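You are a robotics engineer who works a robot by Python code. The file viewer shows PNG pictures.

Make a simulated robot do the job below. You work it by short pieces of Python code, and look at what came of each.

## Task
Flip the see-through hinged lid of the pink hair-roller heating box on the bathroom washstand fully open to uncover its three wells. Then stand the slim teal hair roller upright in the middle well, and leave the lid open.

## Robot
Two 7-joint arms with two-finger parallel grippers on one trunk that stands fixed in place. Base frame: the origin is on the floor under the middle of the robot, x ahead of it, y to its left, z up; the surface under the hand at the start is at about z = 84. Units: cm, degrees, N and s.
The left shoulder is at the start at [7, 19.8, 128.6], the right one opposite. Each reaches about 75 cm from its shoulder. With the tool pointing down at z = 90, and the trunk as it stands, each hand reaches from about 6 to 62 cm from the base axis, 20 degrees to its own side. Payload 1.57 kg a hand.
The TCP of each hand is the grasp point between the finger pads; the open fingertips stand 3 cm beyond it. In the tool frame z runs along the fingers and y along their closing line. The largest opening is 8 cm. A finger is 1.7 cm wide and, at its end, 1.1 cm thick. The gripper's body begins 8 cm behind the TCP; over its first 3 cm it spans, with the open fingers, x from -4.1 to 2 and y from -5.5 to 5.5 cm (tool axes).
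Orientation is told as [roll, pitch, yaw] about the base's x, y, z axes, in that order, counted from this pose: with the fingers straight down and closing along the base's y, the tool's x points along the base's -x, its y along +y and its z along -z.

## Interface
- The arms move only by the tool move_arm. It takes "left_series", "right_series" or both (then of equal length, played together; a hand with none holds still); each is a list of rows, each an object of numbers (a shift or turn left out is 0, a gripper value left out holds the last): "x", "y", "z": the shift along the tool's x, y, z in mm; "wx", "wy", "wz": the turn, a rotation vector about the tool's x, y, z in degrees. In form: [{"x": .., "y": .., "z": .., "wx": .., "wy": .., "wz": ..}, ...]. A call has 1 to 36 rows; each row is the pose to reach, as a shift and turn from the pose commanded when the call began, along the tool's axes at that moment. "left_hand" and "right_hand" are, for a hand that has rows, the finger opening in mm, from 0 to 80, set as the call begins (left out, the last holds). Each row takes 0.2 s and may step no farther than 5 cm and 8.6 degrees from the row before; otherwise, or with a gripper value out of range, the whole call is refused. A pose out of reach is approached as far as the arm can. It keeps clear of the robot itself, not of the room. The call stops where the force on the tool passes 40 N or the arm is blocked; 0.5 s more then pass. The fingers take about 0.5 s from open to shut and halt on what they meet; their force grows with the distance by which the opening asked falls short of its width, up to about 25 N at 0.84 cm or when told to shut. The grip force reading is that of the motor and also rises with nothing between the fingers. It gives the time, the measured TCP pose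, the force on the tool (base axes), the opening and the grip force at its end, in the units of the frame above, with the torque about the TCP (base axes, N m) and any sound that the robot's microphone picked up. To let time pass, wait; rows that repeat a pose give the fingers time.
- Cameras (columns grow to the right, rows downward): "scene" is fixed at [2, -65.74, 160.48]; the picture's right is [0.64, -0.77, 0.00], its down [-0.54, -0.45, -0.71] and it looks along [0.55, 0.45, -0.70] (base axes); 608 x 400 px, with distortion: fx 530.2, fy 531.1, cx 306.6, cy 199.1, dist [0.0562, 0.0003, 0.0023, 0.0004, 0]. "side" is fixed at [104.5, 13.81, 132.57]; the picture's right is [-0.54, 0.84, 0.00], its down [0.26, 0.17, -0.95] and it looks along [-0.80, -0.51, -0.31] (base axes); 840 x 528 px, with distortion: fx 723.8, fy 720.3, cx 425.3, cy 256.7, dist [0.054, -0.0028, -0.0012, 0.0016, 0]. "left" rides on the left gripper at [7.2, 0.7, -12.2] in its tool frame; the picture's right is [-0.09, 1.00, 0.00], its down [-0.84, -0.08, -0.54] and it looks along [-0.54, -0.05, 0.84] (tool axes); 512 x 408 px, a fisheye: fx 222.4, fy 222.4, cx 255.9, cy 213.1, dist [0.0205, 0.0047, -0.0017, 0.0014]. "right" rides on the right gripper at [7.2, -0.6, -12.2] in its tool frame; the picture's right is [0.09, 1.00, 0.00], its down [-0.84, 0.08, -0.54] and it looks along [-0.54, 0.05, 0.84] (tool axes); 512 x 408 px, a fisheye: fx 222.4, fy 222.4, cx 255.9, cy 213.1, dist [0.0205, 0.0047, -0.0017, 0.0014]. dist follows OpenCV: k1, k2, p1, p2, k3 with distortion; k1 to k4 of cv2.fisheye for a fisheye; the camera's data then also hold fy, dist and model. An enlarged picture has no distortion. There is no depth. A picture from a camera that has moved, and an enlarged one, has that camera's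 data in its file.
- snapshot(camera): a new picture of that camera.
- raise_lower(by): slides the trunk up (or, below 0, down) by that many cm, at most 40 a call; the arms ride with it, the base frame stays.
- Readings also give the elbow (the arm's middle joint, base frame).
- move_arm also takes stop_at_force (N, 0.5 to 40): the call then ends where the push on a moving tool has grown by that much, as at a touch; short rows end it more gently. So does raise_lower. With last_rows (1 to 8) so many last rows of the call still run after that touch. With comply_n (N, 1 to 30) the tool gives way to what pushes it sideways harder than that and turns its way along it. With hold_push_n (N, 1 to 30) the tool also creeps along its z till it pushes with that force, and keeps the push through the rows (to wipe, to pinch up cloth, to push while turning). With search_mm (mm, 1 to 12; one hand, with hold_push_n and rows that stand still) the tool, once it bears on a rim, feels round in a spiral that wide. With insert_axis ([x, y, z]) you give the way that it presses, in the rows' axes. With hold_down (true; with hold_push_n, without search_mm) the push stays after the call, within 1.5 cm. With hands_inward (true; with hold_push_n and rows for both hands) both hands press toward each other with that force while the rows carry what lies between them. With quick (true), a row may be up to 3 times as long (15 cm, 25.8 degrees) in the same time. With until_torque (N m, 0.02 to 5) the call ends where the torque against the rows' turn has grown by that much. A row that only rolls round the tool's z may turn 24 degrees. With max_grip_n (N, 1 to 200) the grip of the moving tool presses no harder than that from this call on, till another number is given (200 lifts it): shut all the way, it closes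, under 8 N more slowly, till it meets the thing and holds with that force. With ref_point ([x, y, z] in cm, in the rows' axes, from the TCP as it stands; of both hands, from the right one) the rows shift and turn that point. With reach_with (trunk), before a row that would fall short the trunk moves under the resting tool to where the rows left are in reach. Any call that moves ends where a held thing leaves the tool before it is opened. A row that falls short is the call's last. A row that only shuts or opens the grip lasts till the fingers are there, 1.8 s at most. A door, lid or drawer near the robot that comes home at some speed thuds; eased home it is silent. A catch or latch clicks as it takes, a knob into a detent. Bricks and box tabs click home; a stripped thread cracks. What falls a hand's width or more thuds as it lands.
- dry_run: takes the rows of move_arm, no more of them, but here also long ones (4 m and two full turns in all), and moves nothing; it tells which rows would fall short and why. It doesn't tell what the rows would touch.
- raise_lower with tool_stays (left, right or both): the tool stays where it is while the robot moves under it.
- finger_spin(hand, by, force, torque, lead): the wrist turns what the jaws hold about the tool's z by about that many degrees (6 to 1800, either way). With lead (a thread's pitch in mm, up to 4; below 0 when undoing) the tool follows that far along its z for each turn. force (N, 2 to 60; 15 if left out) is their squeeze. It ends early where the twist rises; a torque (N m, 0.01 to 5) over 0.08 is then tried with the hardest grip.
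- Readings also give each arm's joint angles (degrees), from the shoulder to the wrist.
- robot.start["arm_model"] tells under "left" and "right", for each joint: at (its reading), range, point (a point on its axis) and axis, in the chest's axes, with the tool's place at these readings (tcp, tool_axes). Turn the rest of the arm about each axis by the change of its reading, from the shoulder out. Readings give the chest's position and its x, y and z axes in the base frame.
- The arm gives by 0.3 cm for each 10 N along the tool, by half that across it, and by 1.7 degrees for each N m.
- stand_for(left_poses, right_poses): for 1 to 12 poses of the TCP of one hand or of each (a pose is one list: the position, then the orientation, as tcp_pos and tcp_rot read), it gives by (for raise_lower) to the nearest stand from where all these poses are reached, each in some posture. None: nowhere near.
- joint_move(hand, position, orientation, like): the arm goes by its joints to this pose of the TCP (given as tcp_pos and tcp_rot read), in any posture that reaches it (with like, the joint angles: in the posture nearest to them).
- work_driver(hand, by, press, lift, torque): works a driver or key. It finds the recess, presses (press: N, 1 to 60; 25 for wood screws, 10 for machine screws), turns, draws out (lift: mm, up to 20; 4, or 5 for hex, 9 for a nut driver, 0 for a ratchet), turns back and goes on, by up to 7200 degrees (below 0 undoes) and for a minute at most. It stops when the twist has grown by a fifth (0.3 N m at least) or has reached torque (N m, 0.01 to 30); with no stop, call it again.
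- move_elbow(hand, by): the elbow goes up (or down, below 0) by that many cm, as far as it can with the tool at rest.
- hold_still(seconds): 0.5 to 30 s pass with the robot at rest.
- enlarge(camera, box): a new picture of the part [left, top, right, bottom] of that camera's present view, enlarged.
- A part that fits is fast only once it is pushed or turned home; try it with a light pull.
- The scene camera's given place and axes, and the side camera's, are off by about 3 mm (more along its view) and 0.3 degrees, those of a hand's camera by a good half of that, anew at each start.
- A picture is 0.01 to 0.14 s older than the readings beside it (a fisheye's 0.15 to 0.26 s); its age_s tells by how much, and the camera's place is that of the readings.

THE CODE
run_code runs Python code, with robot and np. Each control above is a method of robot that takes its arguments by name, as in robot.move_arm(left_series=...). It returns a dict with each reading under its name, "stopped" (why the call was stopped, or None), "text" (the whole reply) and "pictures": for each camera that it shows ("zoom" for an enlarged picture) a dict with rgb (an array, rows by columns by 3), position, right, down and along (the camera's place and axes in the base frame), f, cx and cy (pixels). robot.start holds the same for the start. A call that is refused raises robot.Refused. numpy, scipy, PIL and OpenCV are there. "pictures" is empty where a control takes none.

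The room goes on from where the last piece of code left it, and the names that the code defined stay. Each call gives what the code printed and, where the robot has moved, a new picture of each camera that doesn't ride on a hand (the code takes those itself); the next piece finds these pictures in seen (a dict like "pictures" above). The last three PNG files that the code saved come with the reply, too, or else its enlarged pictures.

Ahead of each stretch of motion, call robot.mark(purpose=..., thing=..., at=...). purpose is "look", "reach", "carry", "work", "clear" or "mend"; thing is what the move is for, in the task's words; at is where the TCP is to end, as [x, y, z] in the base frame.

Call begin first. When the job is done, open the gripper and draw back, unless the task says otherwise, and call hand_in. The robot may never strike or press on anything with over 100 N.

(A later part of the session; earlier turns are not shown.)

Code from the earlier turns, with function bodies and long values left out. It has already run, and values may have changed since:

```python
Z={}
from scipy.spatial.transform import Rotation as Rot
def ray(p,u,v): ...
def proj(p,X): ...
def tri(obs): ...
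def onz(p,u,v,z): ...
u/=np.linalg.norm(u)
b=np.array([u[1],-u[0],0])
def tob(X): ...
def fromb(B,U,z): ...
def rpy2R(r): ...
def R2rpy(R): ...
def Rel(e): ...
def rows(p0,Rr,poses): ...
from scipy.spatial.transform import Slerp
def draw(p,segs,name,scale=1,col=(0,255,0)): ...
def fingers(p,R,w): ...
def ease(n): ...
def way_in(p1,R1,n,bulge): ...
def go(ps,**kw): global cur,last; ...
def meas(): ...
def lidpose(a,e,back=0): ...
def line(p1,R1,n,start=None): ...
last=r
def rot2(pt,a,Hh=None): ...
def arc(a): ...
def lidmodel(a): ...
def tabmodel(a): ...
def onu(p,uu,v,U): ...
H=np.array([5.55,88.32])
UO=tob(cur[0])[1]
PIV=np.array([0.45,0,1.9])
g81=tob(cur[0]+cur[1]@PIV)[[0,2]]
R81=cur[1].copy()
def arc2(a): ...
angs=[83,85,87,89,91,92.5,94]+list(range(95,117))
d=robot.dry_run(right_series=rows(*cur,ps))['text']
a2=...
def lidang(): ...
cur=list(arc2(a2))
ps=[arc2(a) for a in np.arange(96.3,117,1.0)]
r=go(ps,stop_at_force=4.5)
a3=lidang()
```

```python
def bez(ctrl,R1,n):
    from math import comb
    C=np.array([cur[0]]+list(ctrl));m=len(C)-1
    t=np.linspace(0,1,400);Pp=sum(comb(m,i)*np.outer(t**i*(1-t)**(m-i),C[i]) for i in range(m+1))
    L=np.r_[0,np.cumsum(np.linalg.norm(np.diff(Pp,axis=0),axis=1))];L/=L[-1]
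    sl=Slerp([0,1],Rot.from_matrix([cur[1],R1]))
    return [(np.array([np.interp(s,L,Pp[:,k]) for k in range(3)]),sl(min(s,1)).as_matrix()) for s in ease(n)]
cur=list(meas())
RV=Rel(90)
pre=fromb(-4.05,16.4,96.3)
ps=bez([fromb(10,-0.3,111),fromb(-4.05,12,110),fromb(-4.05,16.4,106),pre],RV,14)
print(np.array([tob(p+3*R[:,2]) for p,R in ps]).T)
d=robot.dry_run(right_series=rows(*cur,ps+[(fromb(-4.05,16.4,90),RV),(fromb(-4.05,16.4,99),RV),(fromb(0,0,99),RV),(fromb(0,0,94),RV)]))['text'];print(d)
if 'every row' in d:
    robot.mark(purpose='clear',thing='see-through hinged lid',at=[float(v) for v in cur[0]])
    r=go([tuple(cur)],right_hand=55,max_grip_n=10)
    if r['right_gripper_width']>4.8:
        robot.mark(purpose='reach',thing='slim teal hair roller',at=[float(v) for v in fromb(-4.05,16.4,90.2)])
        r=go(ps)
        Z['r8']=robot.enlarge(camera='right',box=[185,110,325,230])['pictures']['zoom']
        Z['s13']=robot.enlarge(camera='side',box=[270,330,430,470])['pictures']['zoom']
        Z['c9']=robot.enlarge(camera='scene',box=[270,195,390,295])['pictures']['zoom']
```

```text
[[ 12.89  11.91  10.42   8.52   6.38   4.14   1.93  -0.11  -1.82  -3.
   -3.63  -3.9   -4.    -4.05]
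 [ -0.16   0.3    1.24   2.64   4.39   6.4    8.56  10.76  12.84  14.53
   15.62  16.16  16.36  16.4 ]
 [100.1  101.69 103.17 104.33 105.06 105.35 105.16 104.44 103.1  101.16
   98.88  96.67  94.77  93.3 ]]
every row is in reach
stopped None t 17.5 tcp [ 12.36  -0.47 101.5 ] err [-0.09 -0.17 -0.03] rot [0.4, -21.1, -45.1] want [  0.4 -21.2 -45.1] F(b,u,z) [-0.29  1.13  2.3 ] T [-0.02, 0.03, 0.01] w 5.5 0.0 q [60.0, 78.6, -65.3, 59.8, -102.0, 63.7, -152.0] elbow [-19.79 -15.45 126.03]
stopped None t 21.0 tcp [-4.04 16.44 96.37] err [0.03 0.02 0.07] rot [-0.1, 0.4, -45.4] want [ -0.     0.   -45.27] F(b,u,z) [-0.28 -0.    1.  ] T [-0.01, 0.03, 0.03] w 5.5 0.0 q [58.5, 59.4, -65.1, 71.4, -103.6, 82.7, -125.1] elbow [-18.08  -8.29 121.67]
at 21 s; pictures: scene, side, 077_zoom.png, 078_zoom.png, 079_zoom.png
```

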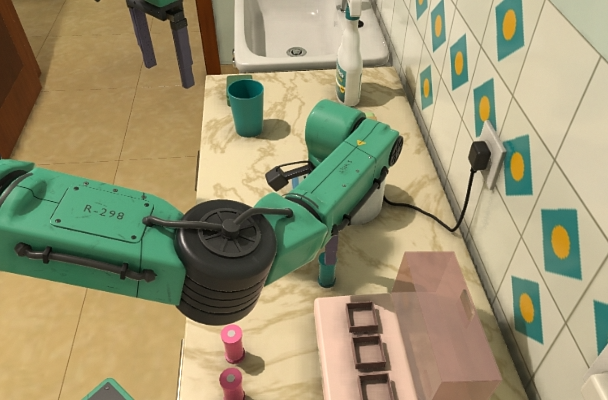

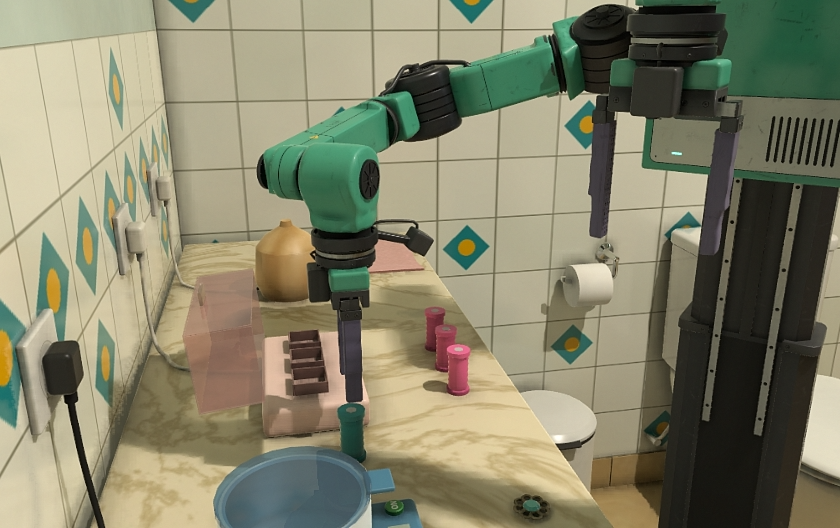

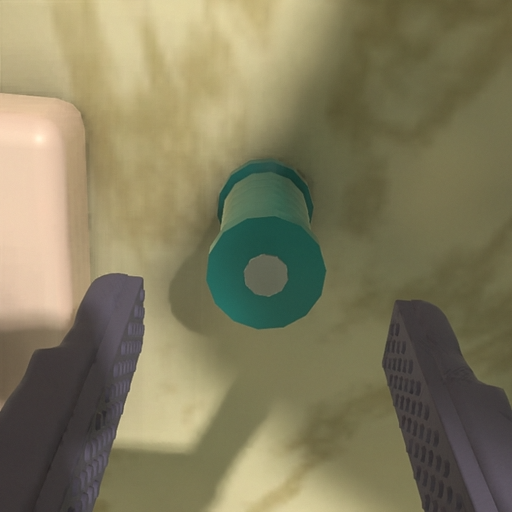

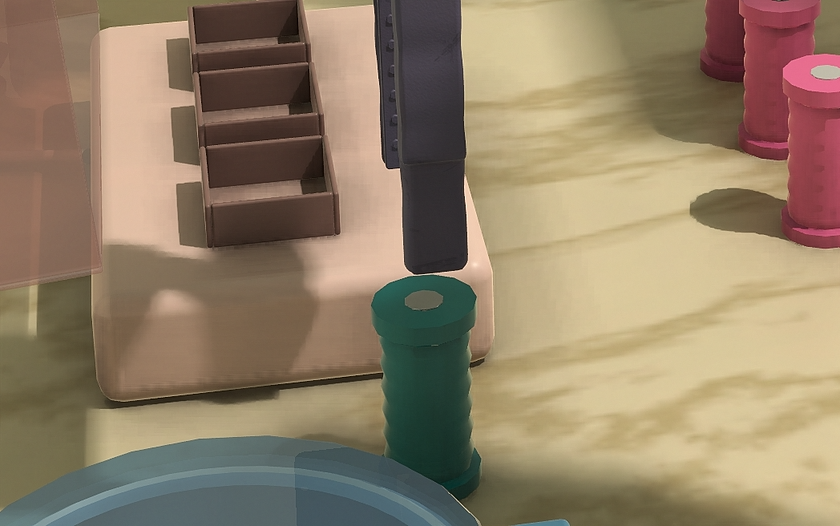

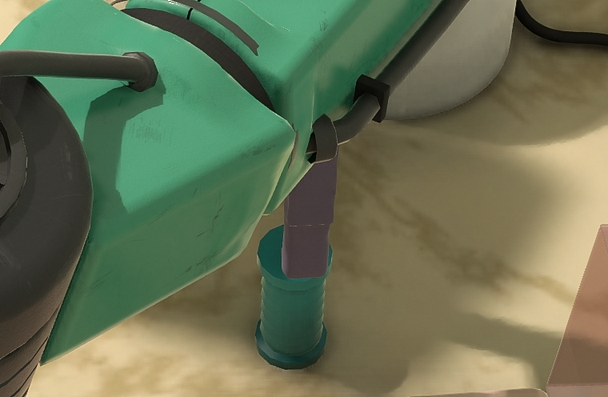

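```python
pm,Rm=meas()
print('roller',tob(onz('r8',266,275,90.43)),tob(tri([('r8',266,275),('s13',423.5,299.5)])[0]))
zt=pm[2]-3
for uv in [(143,277),(144,337),(396,300),(384,360)]: print(tob(onz('r8',*uv,zt)))
print('side finger',onu('s13',403,268,20.3),onu('s13',468,265,20.3),'roller',onu('s13',423.5,299.5,16.69))
print('scene finger',onu('c9',282,276,12.9),onu('c9',328,276,12.9),'roller',onu('c9',295.5,255,16.69))
```

```text
roller [-4.04 16.75 90.43] [-3.99 16.73 90.47]
[-4.91 13.96 93.37]
[-3.46 13.98 93.37]
[-4.87 19.56 93.37]
[-3.36 19.56 93.37]
side finger [-3.04 93.65] [-4.9  93.52] roller [-3.93 90.47]
scene finger [-5.09 93.78] [-3.23 93.57] roller [-4.01 90.31]
at 21 s; pictures: none, as the robot has not moved
```

```python
gp=fromb(-4.0,16.39,90.2)
robot.mark(purpose='reach',thing='slim teal hair roller',at=[float(v) for v in gp])
r=go(line(gp,RV,5))
if r['stopped'] is None and np.linalg.norm(meas()[0]-gp)<0.35:
    r=go([tuple(cur)],right_hand=0,max_grip_n=12)
Z['r9']=robot.enlarge(camera='right',box=[185,110,325,230])['pictures']['zoom']
Z['s14']=robot.enlarge(camera='side',box=[270,330,430,470])['pictures']['zoom']
Z['c10']=robot.enlarge(camera='scene',box=[270,205,390,305])['pictures']['zoom']
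```

```text
stopped None t 22.4 tcp [-3.79 16.32 90.24] err [ 0.1  -0.2   0.04] rot [-0.2, 0.4, -45.4] want [  0.     0.   -45.27] F(b,u,z) [-0.14 -0.57  0.2 ] T [-0.02, 0.02, -0.01] w 5.5 0.0 q [53.5, 55.2, -66.8, 64.3, -104.8, 74.9, -127.7] elbow [-18.43  -7.3  119.88]
stopped None t 24.4 tcp [-3.79 16.3  90.19] err [ 0.09 -0.21 -0.01] rot [-0.2, 0.6, -45.4] want [  0.     0.   -45.27] F(b,u,z) [ 0.36 -0.92  0.8 ] T [-0.01, -0.03, -0.01] w 3.02 12.3 q [53.5, 55.1, -66.7, 63.9, -104.7, 74.9, -128.0] elbow [-18.2   -7.19 119.82]
at 24 s; pictures: scene, side, 083_zoom.png, 084_zoom.png, 085_zoom.png
```

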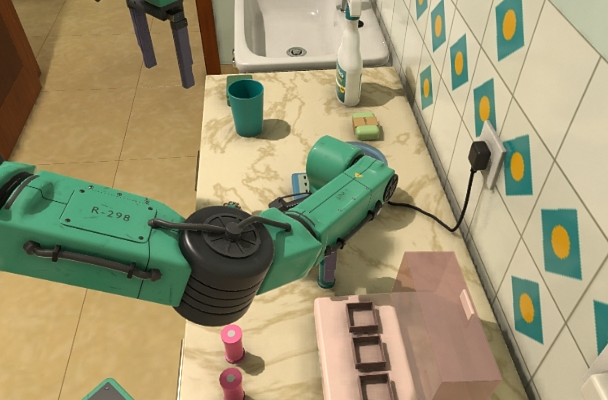

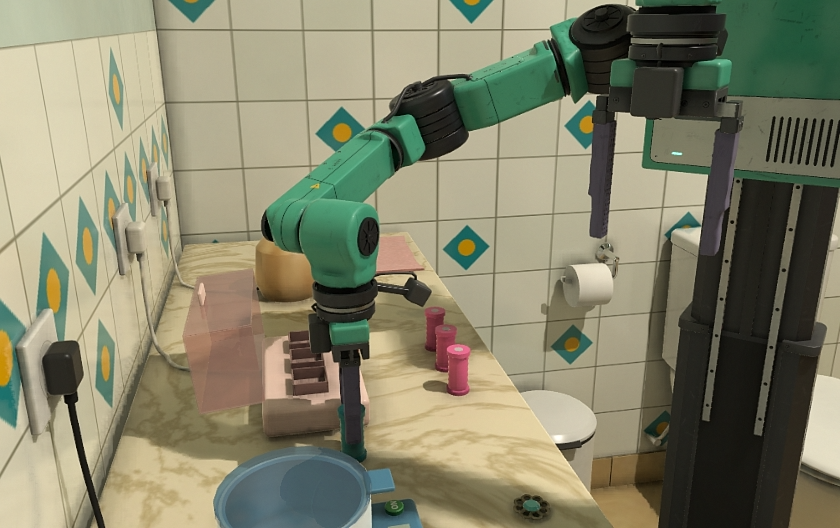

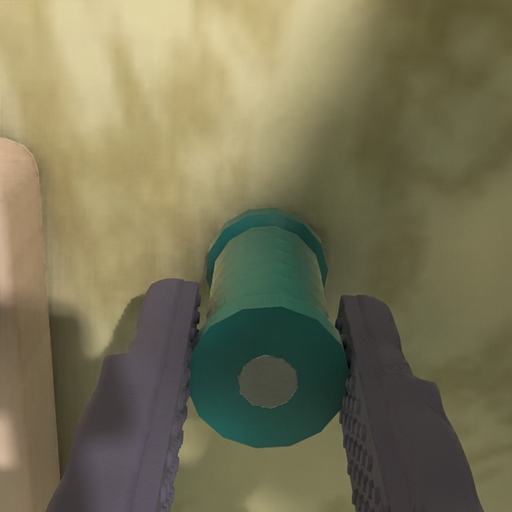

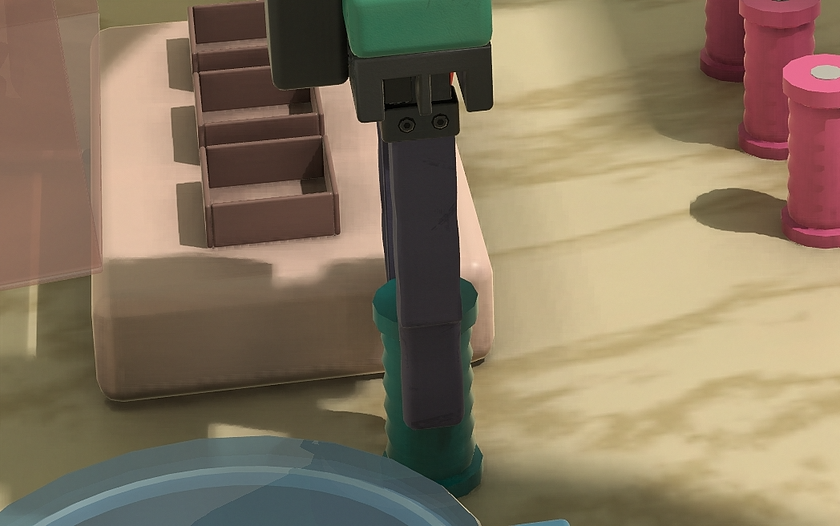

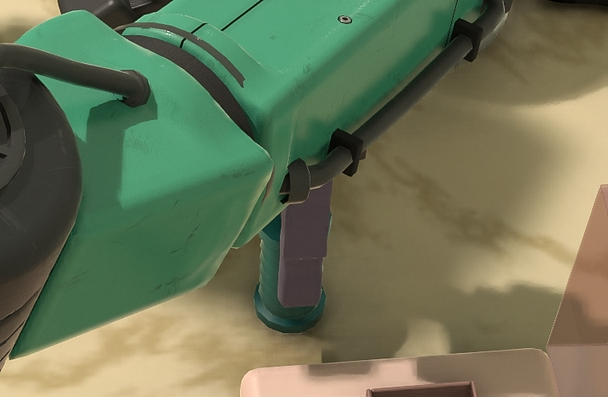

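```python
ab=fromb(0.15,-0.3,97.2)
ps=bez([fromb(-4,16.39,98),fromb(-3.5,16,104),fromb(0.15,-0.3,102),fromb(0.15,-0.3,101),ab],RV,14)
print(np.array([tob(p)-[0,0,6.2] for p,R in ps]).T)
d=robot.dry_run(right_series=rows(*cur,ps))['text'];print(d)
if 'every row' in d:
    robot.mark(purpose='carry',thing='slim teal hair roller',at=[float(v) for v in fromb(0.3,-0.35,94.45)])
    r=go(ps)
    Z['r10']=robot.enlarge(camera='right',box=[185,110,325,230])['pictures']['zoom']
    Z['s15']=robot.enlarge(camera='side',box=[240,290,380,400])['pictures']['zoom']
    Z['c11']=robot.enlarge(camera='scene',box=[315,300,425,385])['pictures']['zoom']
```

```text
[[-3.99 -3.97 -3.88 -3.7  -3.37 -2.9  -2.37 -1.81 -1.27 -0.76 -0.32  0.02
   0.14  0.15]
 [16.38 16.32 16.09 15.48 14.29 12.51 10.38  8.1   5.83  3.67  1.75  0.3
  -0.26 -0.3 ]
 [85.16 86.67 88.46 90.4  92.24 93.68 94.61 95.1  95.24 95.06 94.53 93.54
  92.16 91.  ]]
every row is in reach
stopped None t 27.6 tcp [ 0.09 -0.3  97.27] err [-0.04  0.04  0.07] rot [-0.3, 0.4, -45.5] want [  0.     0.   -45.27] F(b,u,z) [-0.14  0.28 -0.7 ] T [0.01, 0.01, 0.01] w 3.02 12.3 q [48.7, 85.4, -65.0, 75.0, -88.9, 73.8, -145.8] elbow [-21.01 -17.96 126.33]
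at 28 s; pictures: scene, side, 089_zoom.png, 090_zoom.png, 091_zoom.png
```

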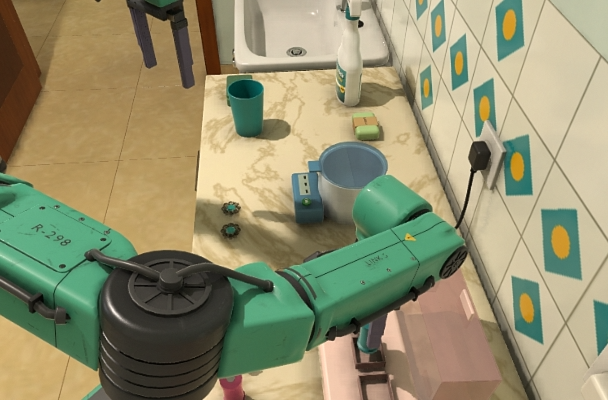

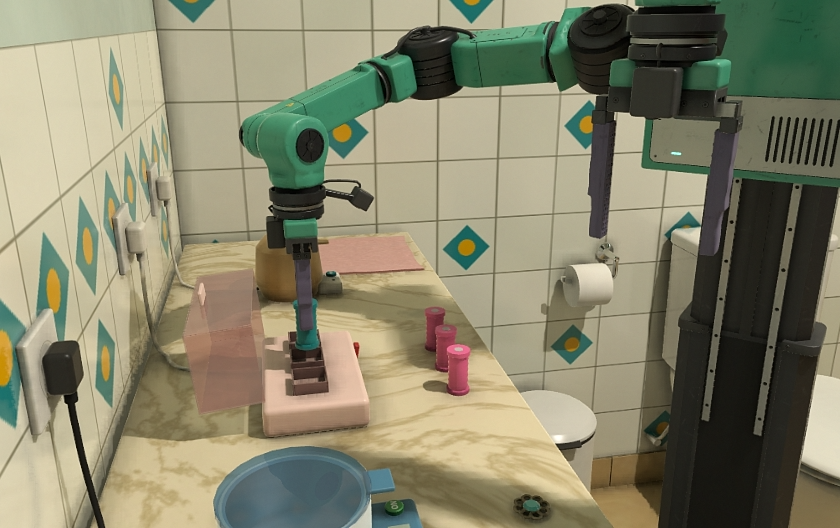

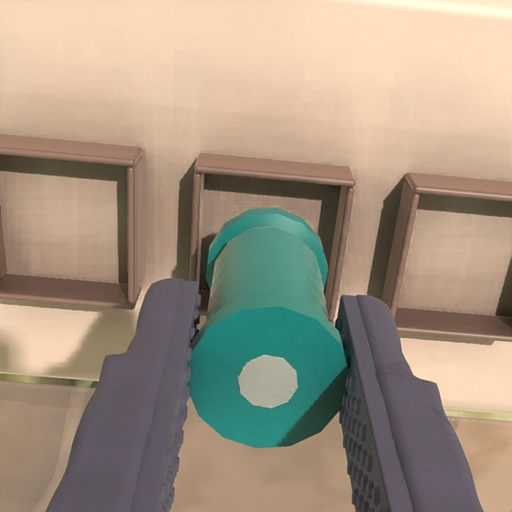

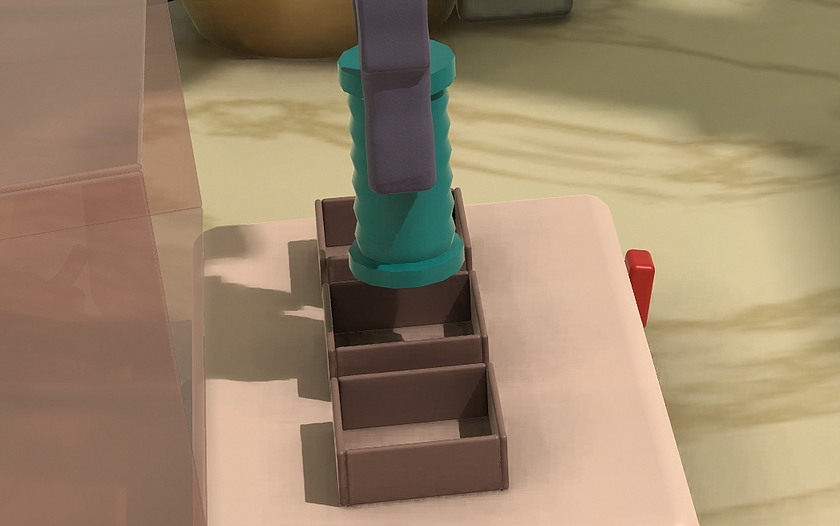

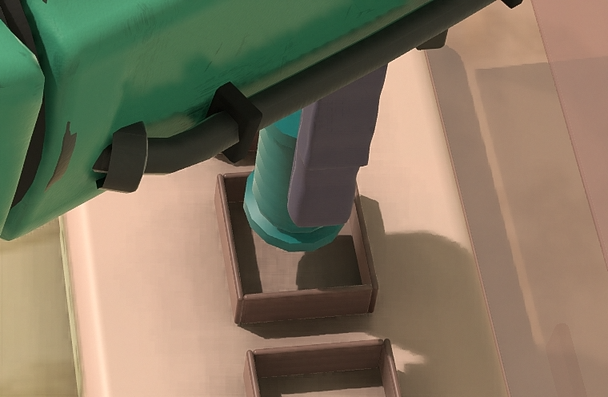

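```python
zb=meas()[0][2]-6.2
print('hand: well front corners',tob(onz('r10',194,168,89.75)),tob(onz('r10',355,183,89.75)),'foot L,R,front',tob(onz('r10',207,262,zb+.5)),tob(onz('r10',328,272,zb+.5)),tob(onz('r10',270,208,zb)),'top',tob(onz('r10',268,381,zb+6.43)))
print('side: foot',onu('s15',349,262,0),onu('s15',465,253,0),'well near',onu('s15',328,350,2.1),onu('s15',489,336,2.1),'far',onu('s15',323,285,-2.1),onu('s15',476,272,-2.1))
print('scene: foot',tob(onz('c11',244,207,zb+.5)),tob(onz('c11',297,252,zb)),'well',tob(onz('c11',218,175,89.75)),tob(onz('c11',238,297,89.75)),tob(onz('c11',378,286,89.75)))
```

```text
hand: well front corners [-2.02 -2.22 89.75] [-2.01  2.05 89.75] foot L,R,front [-0.17 -1.68 91.57] [-0.17  1.44 91.57] [-1.54 -0.19 91.07] top [-0.19 -0.16 97.5 ]
side: foot [ 1.54 91.43] [-1.67 91.39] well near [ 2.28 89.82] [-2.1  89.79] far [ 2.27 89.82] [-2.07 89.79]
scene: foot [-1.77 -0.15 91.57] [-0.32 -1.53 91.07] well [-2.13  2.08 89.75] [-2.14 -2.15 89.75] [ 2.2  -2.16 89.75]
at 28 s; pictures: none, as the robot has not moved
```

```python
ps=[(fromb(0.15+0.15*min(1,(97.2-z)/0.9),-0.28,z),RV) for z in [96.75,96.25,95.75,95.3,94.95,94.7,94.5,94.35,94.2,94.05,93.9,93.75]]
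robot.mark(purpose='carry',thing='slim teal hair roller',at=[float(v) for v in fromb(0.3,-0.3,94.45)])
r=go(ps,stop_at_force=3)
Z['r11']=robot.enlarge(camera='right',box=[185,110,325,230])['pictures']['zoom']
Z['s16']=robot.enlarge(camera='side',box=[240,290,380,400])['pictures']['zoom']
Z['c12']=robot.enlarge(camera='scene',box=[315,300,425,385])['pictures']['zoom']
```

```text
stopped stopped in row 11 (right hand): the force on the tool changed by as much as was asked; the commanded pose now lies on the row's line, as far along as the tool got t 30.3 tcp [ 0.46 -0.4  94.28] err [ 0.02 -0.2   0.53] rot [-0.3, 0.4, -45.5] want [  0.     0.   -45.27] F(b,u,z) [-0.42  0.14  1.3 ] T [0.04, -0.01, 0.04] w 3.02 12.2 q [46.3, 82.1, -66.2, 70.6, -88.7, 70.0, -147.5] elbow [-20.58 -17.1  125.39]
at 30 s; pictures: scene, side, 094_zoom.png, 095_zoom.png, 096_zoom.png
```

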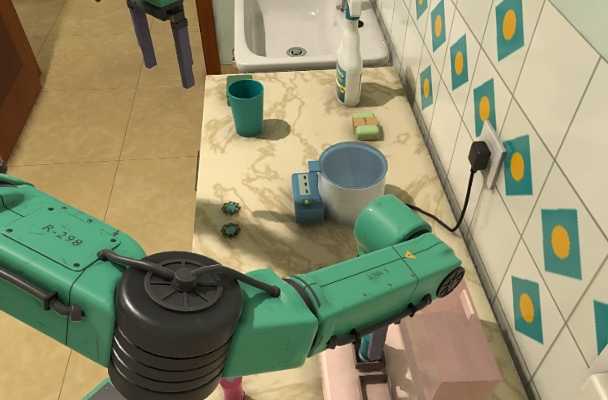

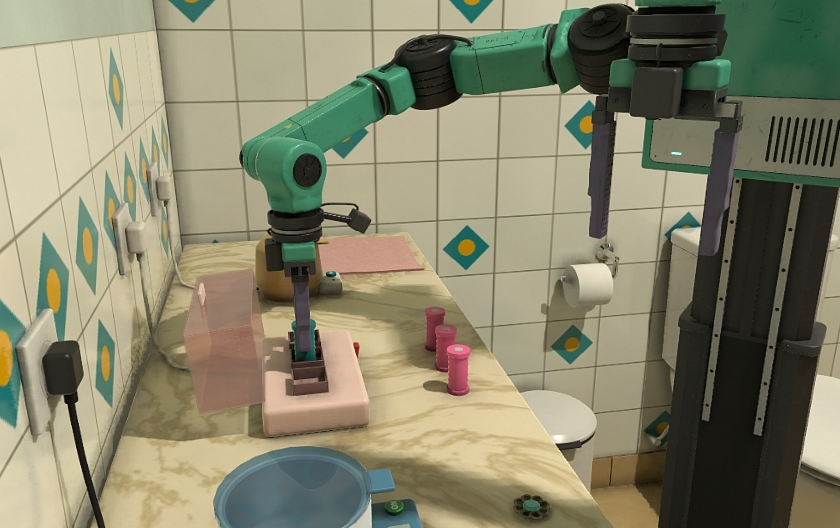

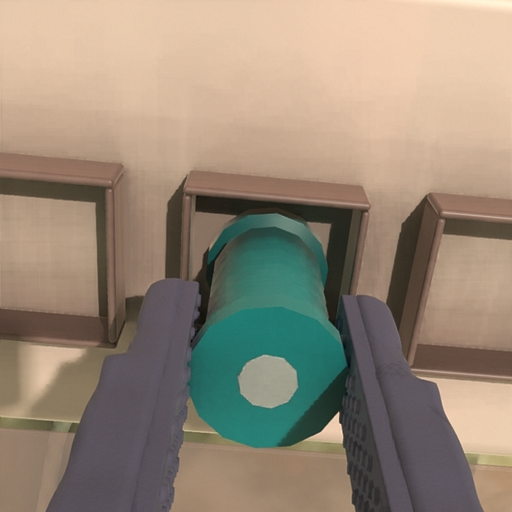

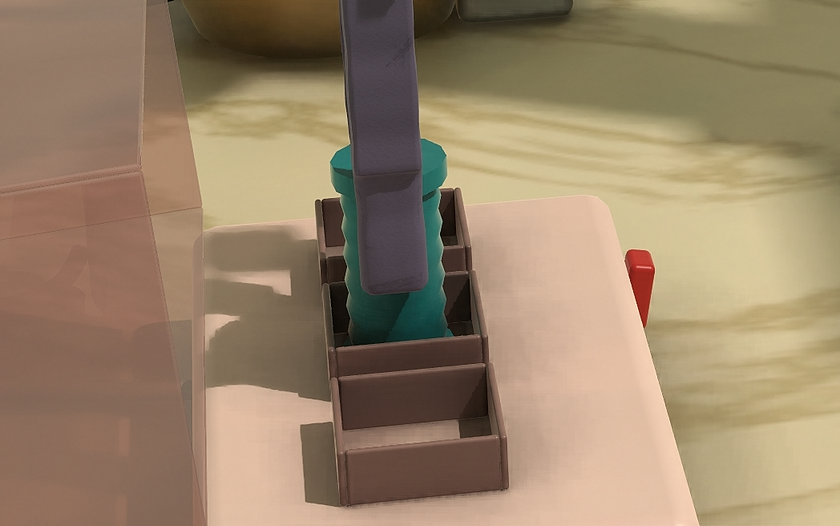

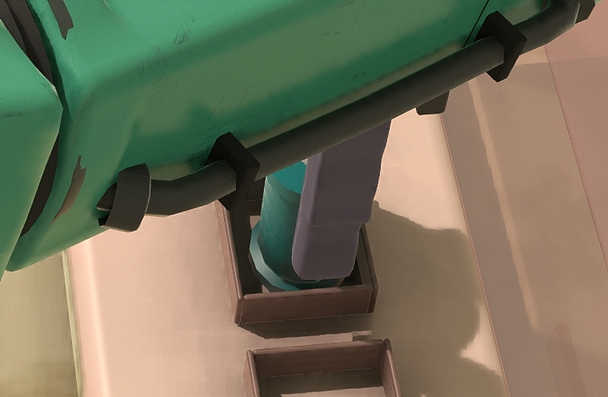

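```python
end=fromb(-10,-0.4,111)
ps=bez([fromb(0.46,-0.4,102),fromb(0,-0.4,108),end],RV,10)
d=robot.dry_run(right_series=rows(*cur,ps))['text'];print(d)
if 'every row' in d:
    robot.mark(purpose='clear',thing='slim teal hair roller',at=[float(v) for v in end])
    r=go([tuple(cur)],right_hand=70)
    if r['right_gripper_width']>4.5:
        r=go(ps)
        print(r['text'])
Z['r12']=robot.enlarge(camera='right',box=[150,150,360,300])['pictures']['zoom']
Z['s17']=robot.enlarge(camera='side',box=[150,230,400,450])['pictures']['zoom']
Z['c13']=robot.enlarge(camera='scene',box=[300,240,520,400])['pictures']['zoom']
```

```text
every row is in reach
stopped None t 31.1 tcp [ 0.51 -0.38 94.24] err [ 0.05 -0.02 -0.04] rot [-0.2, 0.5, -45.5] want [ -0.3   0.4 -45.5] F(b,u,z) [-0.85 -0.57  0.2 ] T [-0.01, 0.01, 0.03] w 7.01 0.1 q [46.3, 81.9, -66.2, 70.4, -88.8, 70.1, -147.6] elbow [-20.58 -17.1  125.39]
stopped None t 33.6 tcp [-10.22  -0.29 110.92] err [-0.07  0.23 -0.08] rot [0.3, -0.2, -45.5] want [  0.     0.   -45.27] F(b,u,z) [ 0.22 -0.64 -0.4 ] T [0.01, 0.01, -0.01] w 7.01 0.2 q [56.1, 109.5, -57.6, 109.5, -79.9, 86.0, -131.8] elbow [-27.38 -23.78 133.19]
time: 33.6
left_tcp_pos: [45.11, -1.78, 117.44]
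left_tcp_rot: [0.1, 0.1, 0.1]
left_force: [-0.5, -0.4, -0.1]
left_wrist_torque: [0.01, 0.0, 0.03]
left_gripper_width: 8.02
left_gripper_force: 0.1
left_joint angles: [97.8, 16.4, -79.8, 94.5, 98.6, -101.6, 79.7]
left_elbow: [31.68, 24.36, 132.5]
right_tcp_pos: [31.47, -39.87, 110.92]
right_tcp_rot: [0.3, -0.2, -45.5]
right_force: [-0.3, -0.6, -0.4]
right_wrist_torque: [0.01, 0.01, -0.01]
right_gripper_width: 7.01
right_gripper_force: 0.2
right_joint angles: [56.1, 109.5, -57.6, 109.5, -79.9, 86.0, -131.8]
right_elbow: [2.7, -44.2, 133.19]
right joints allow a turn about the tool's z of: [300.0, -40.0]
trunk travel left (down, up): [-85.9, 8.1]
chest position: [0.12, -0.13, 128.5]
chest axes: [[1.0, 0.0, -0.0018], [0.0, 1.0, 0.0012], [0.0018, -0.0012, 1.0]]
at 34 s; pictures: scene, side, 101_zoom.png, 102_zoom.png, 103_zoom.png
```

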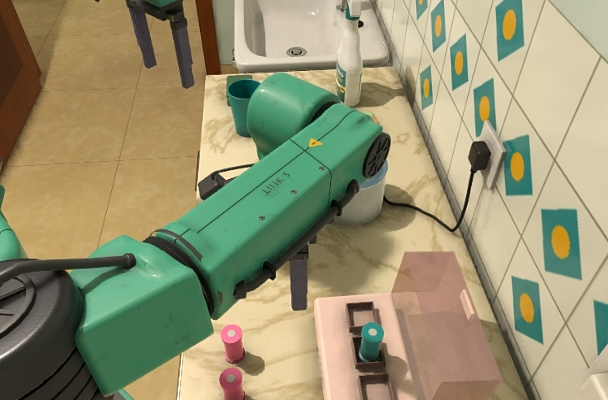

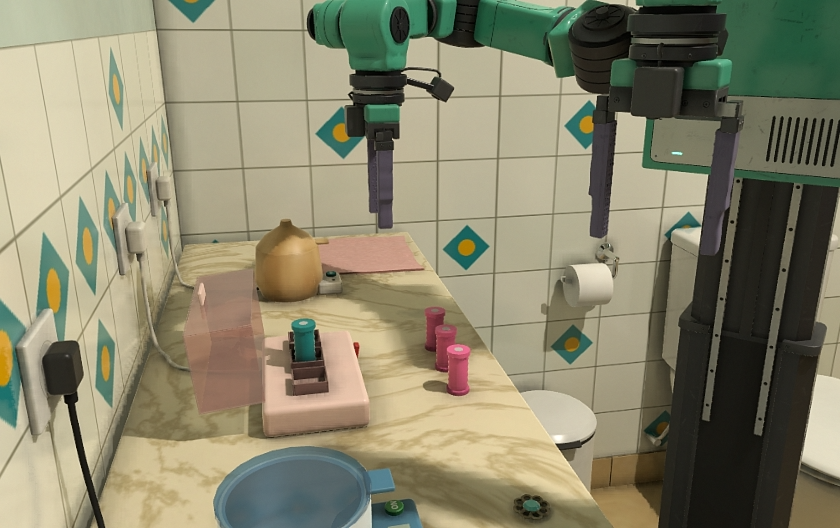

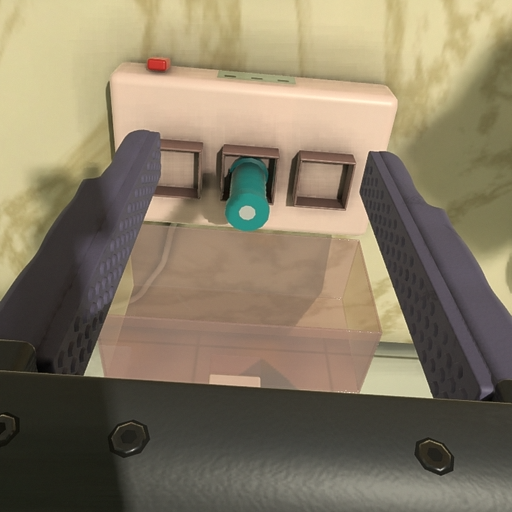

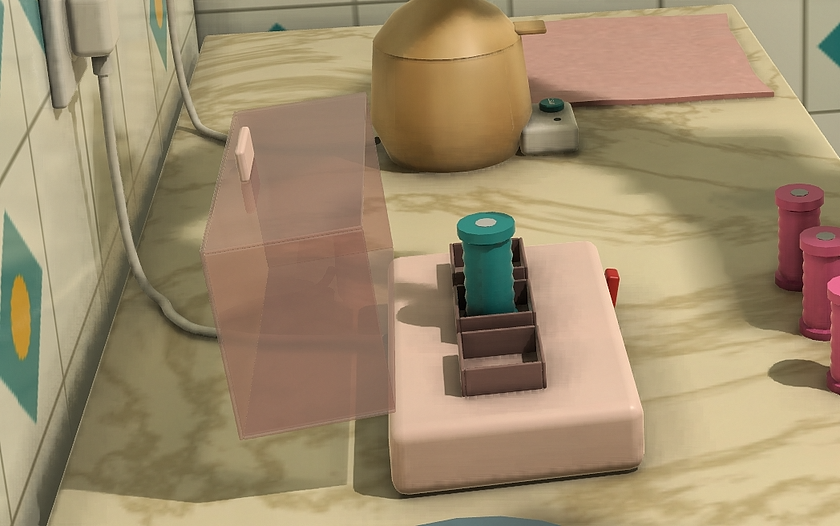

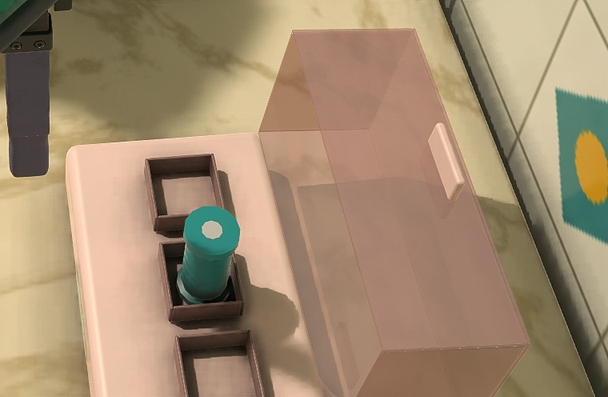

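Request:
hand_in()

```text
Handed in.
```

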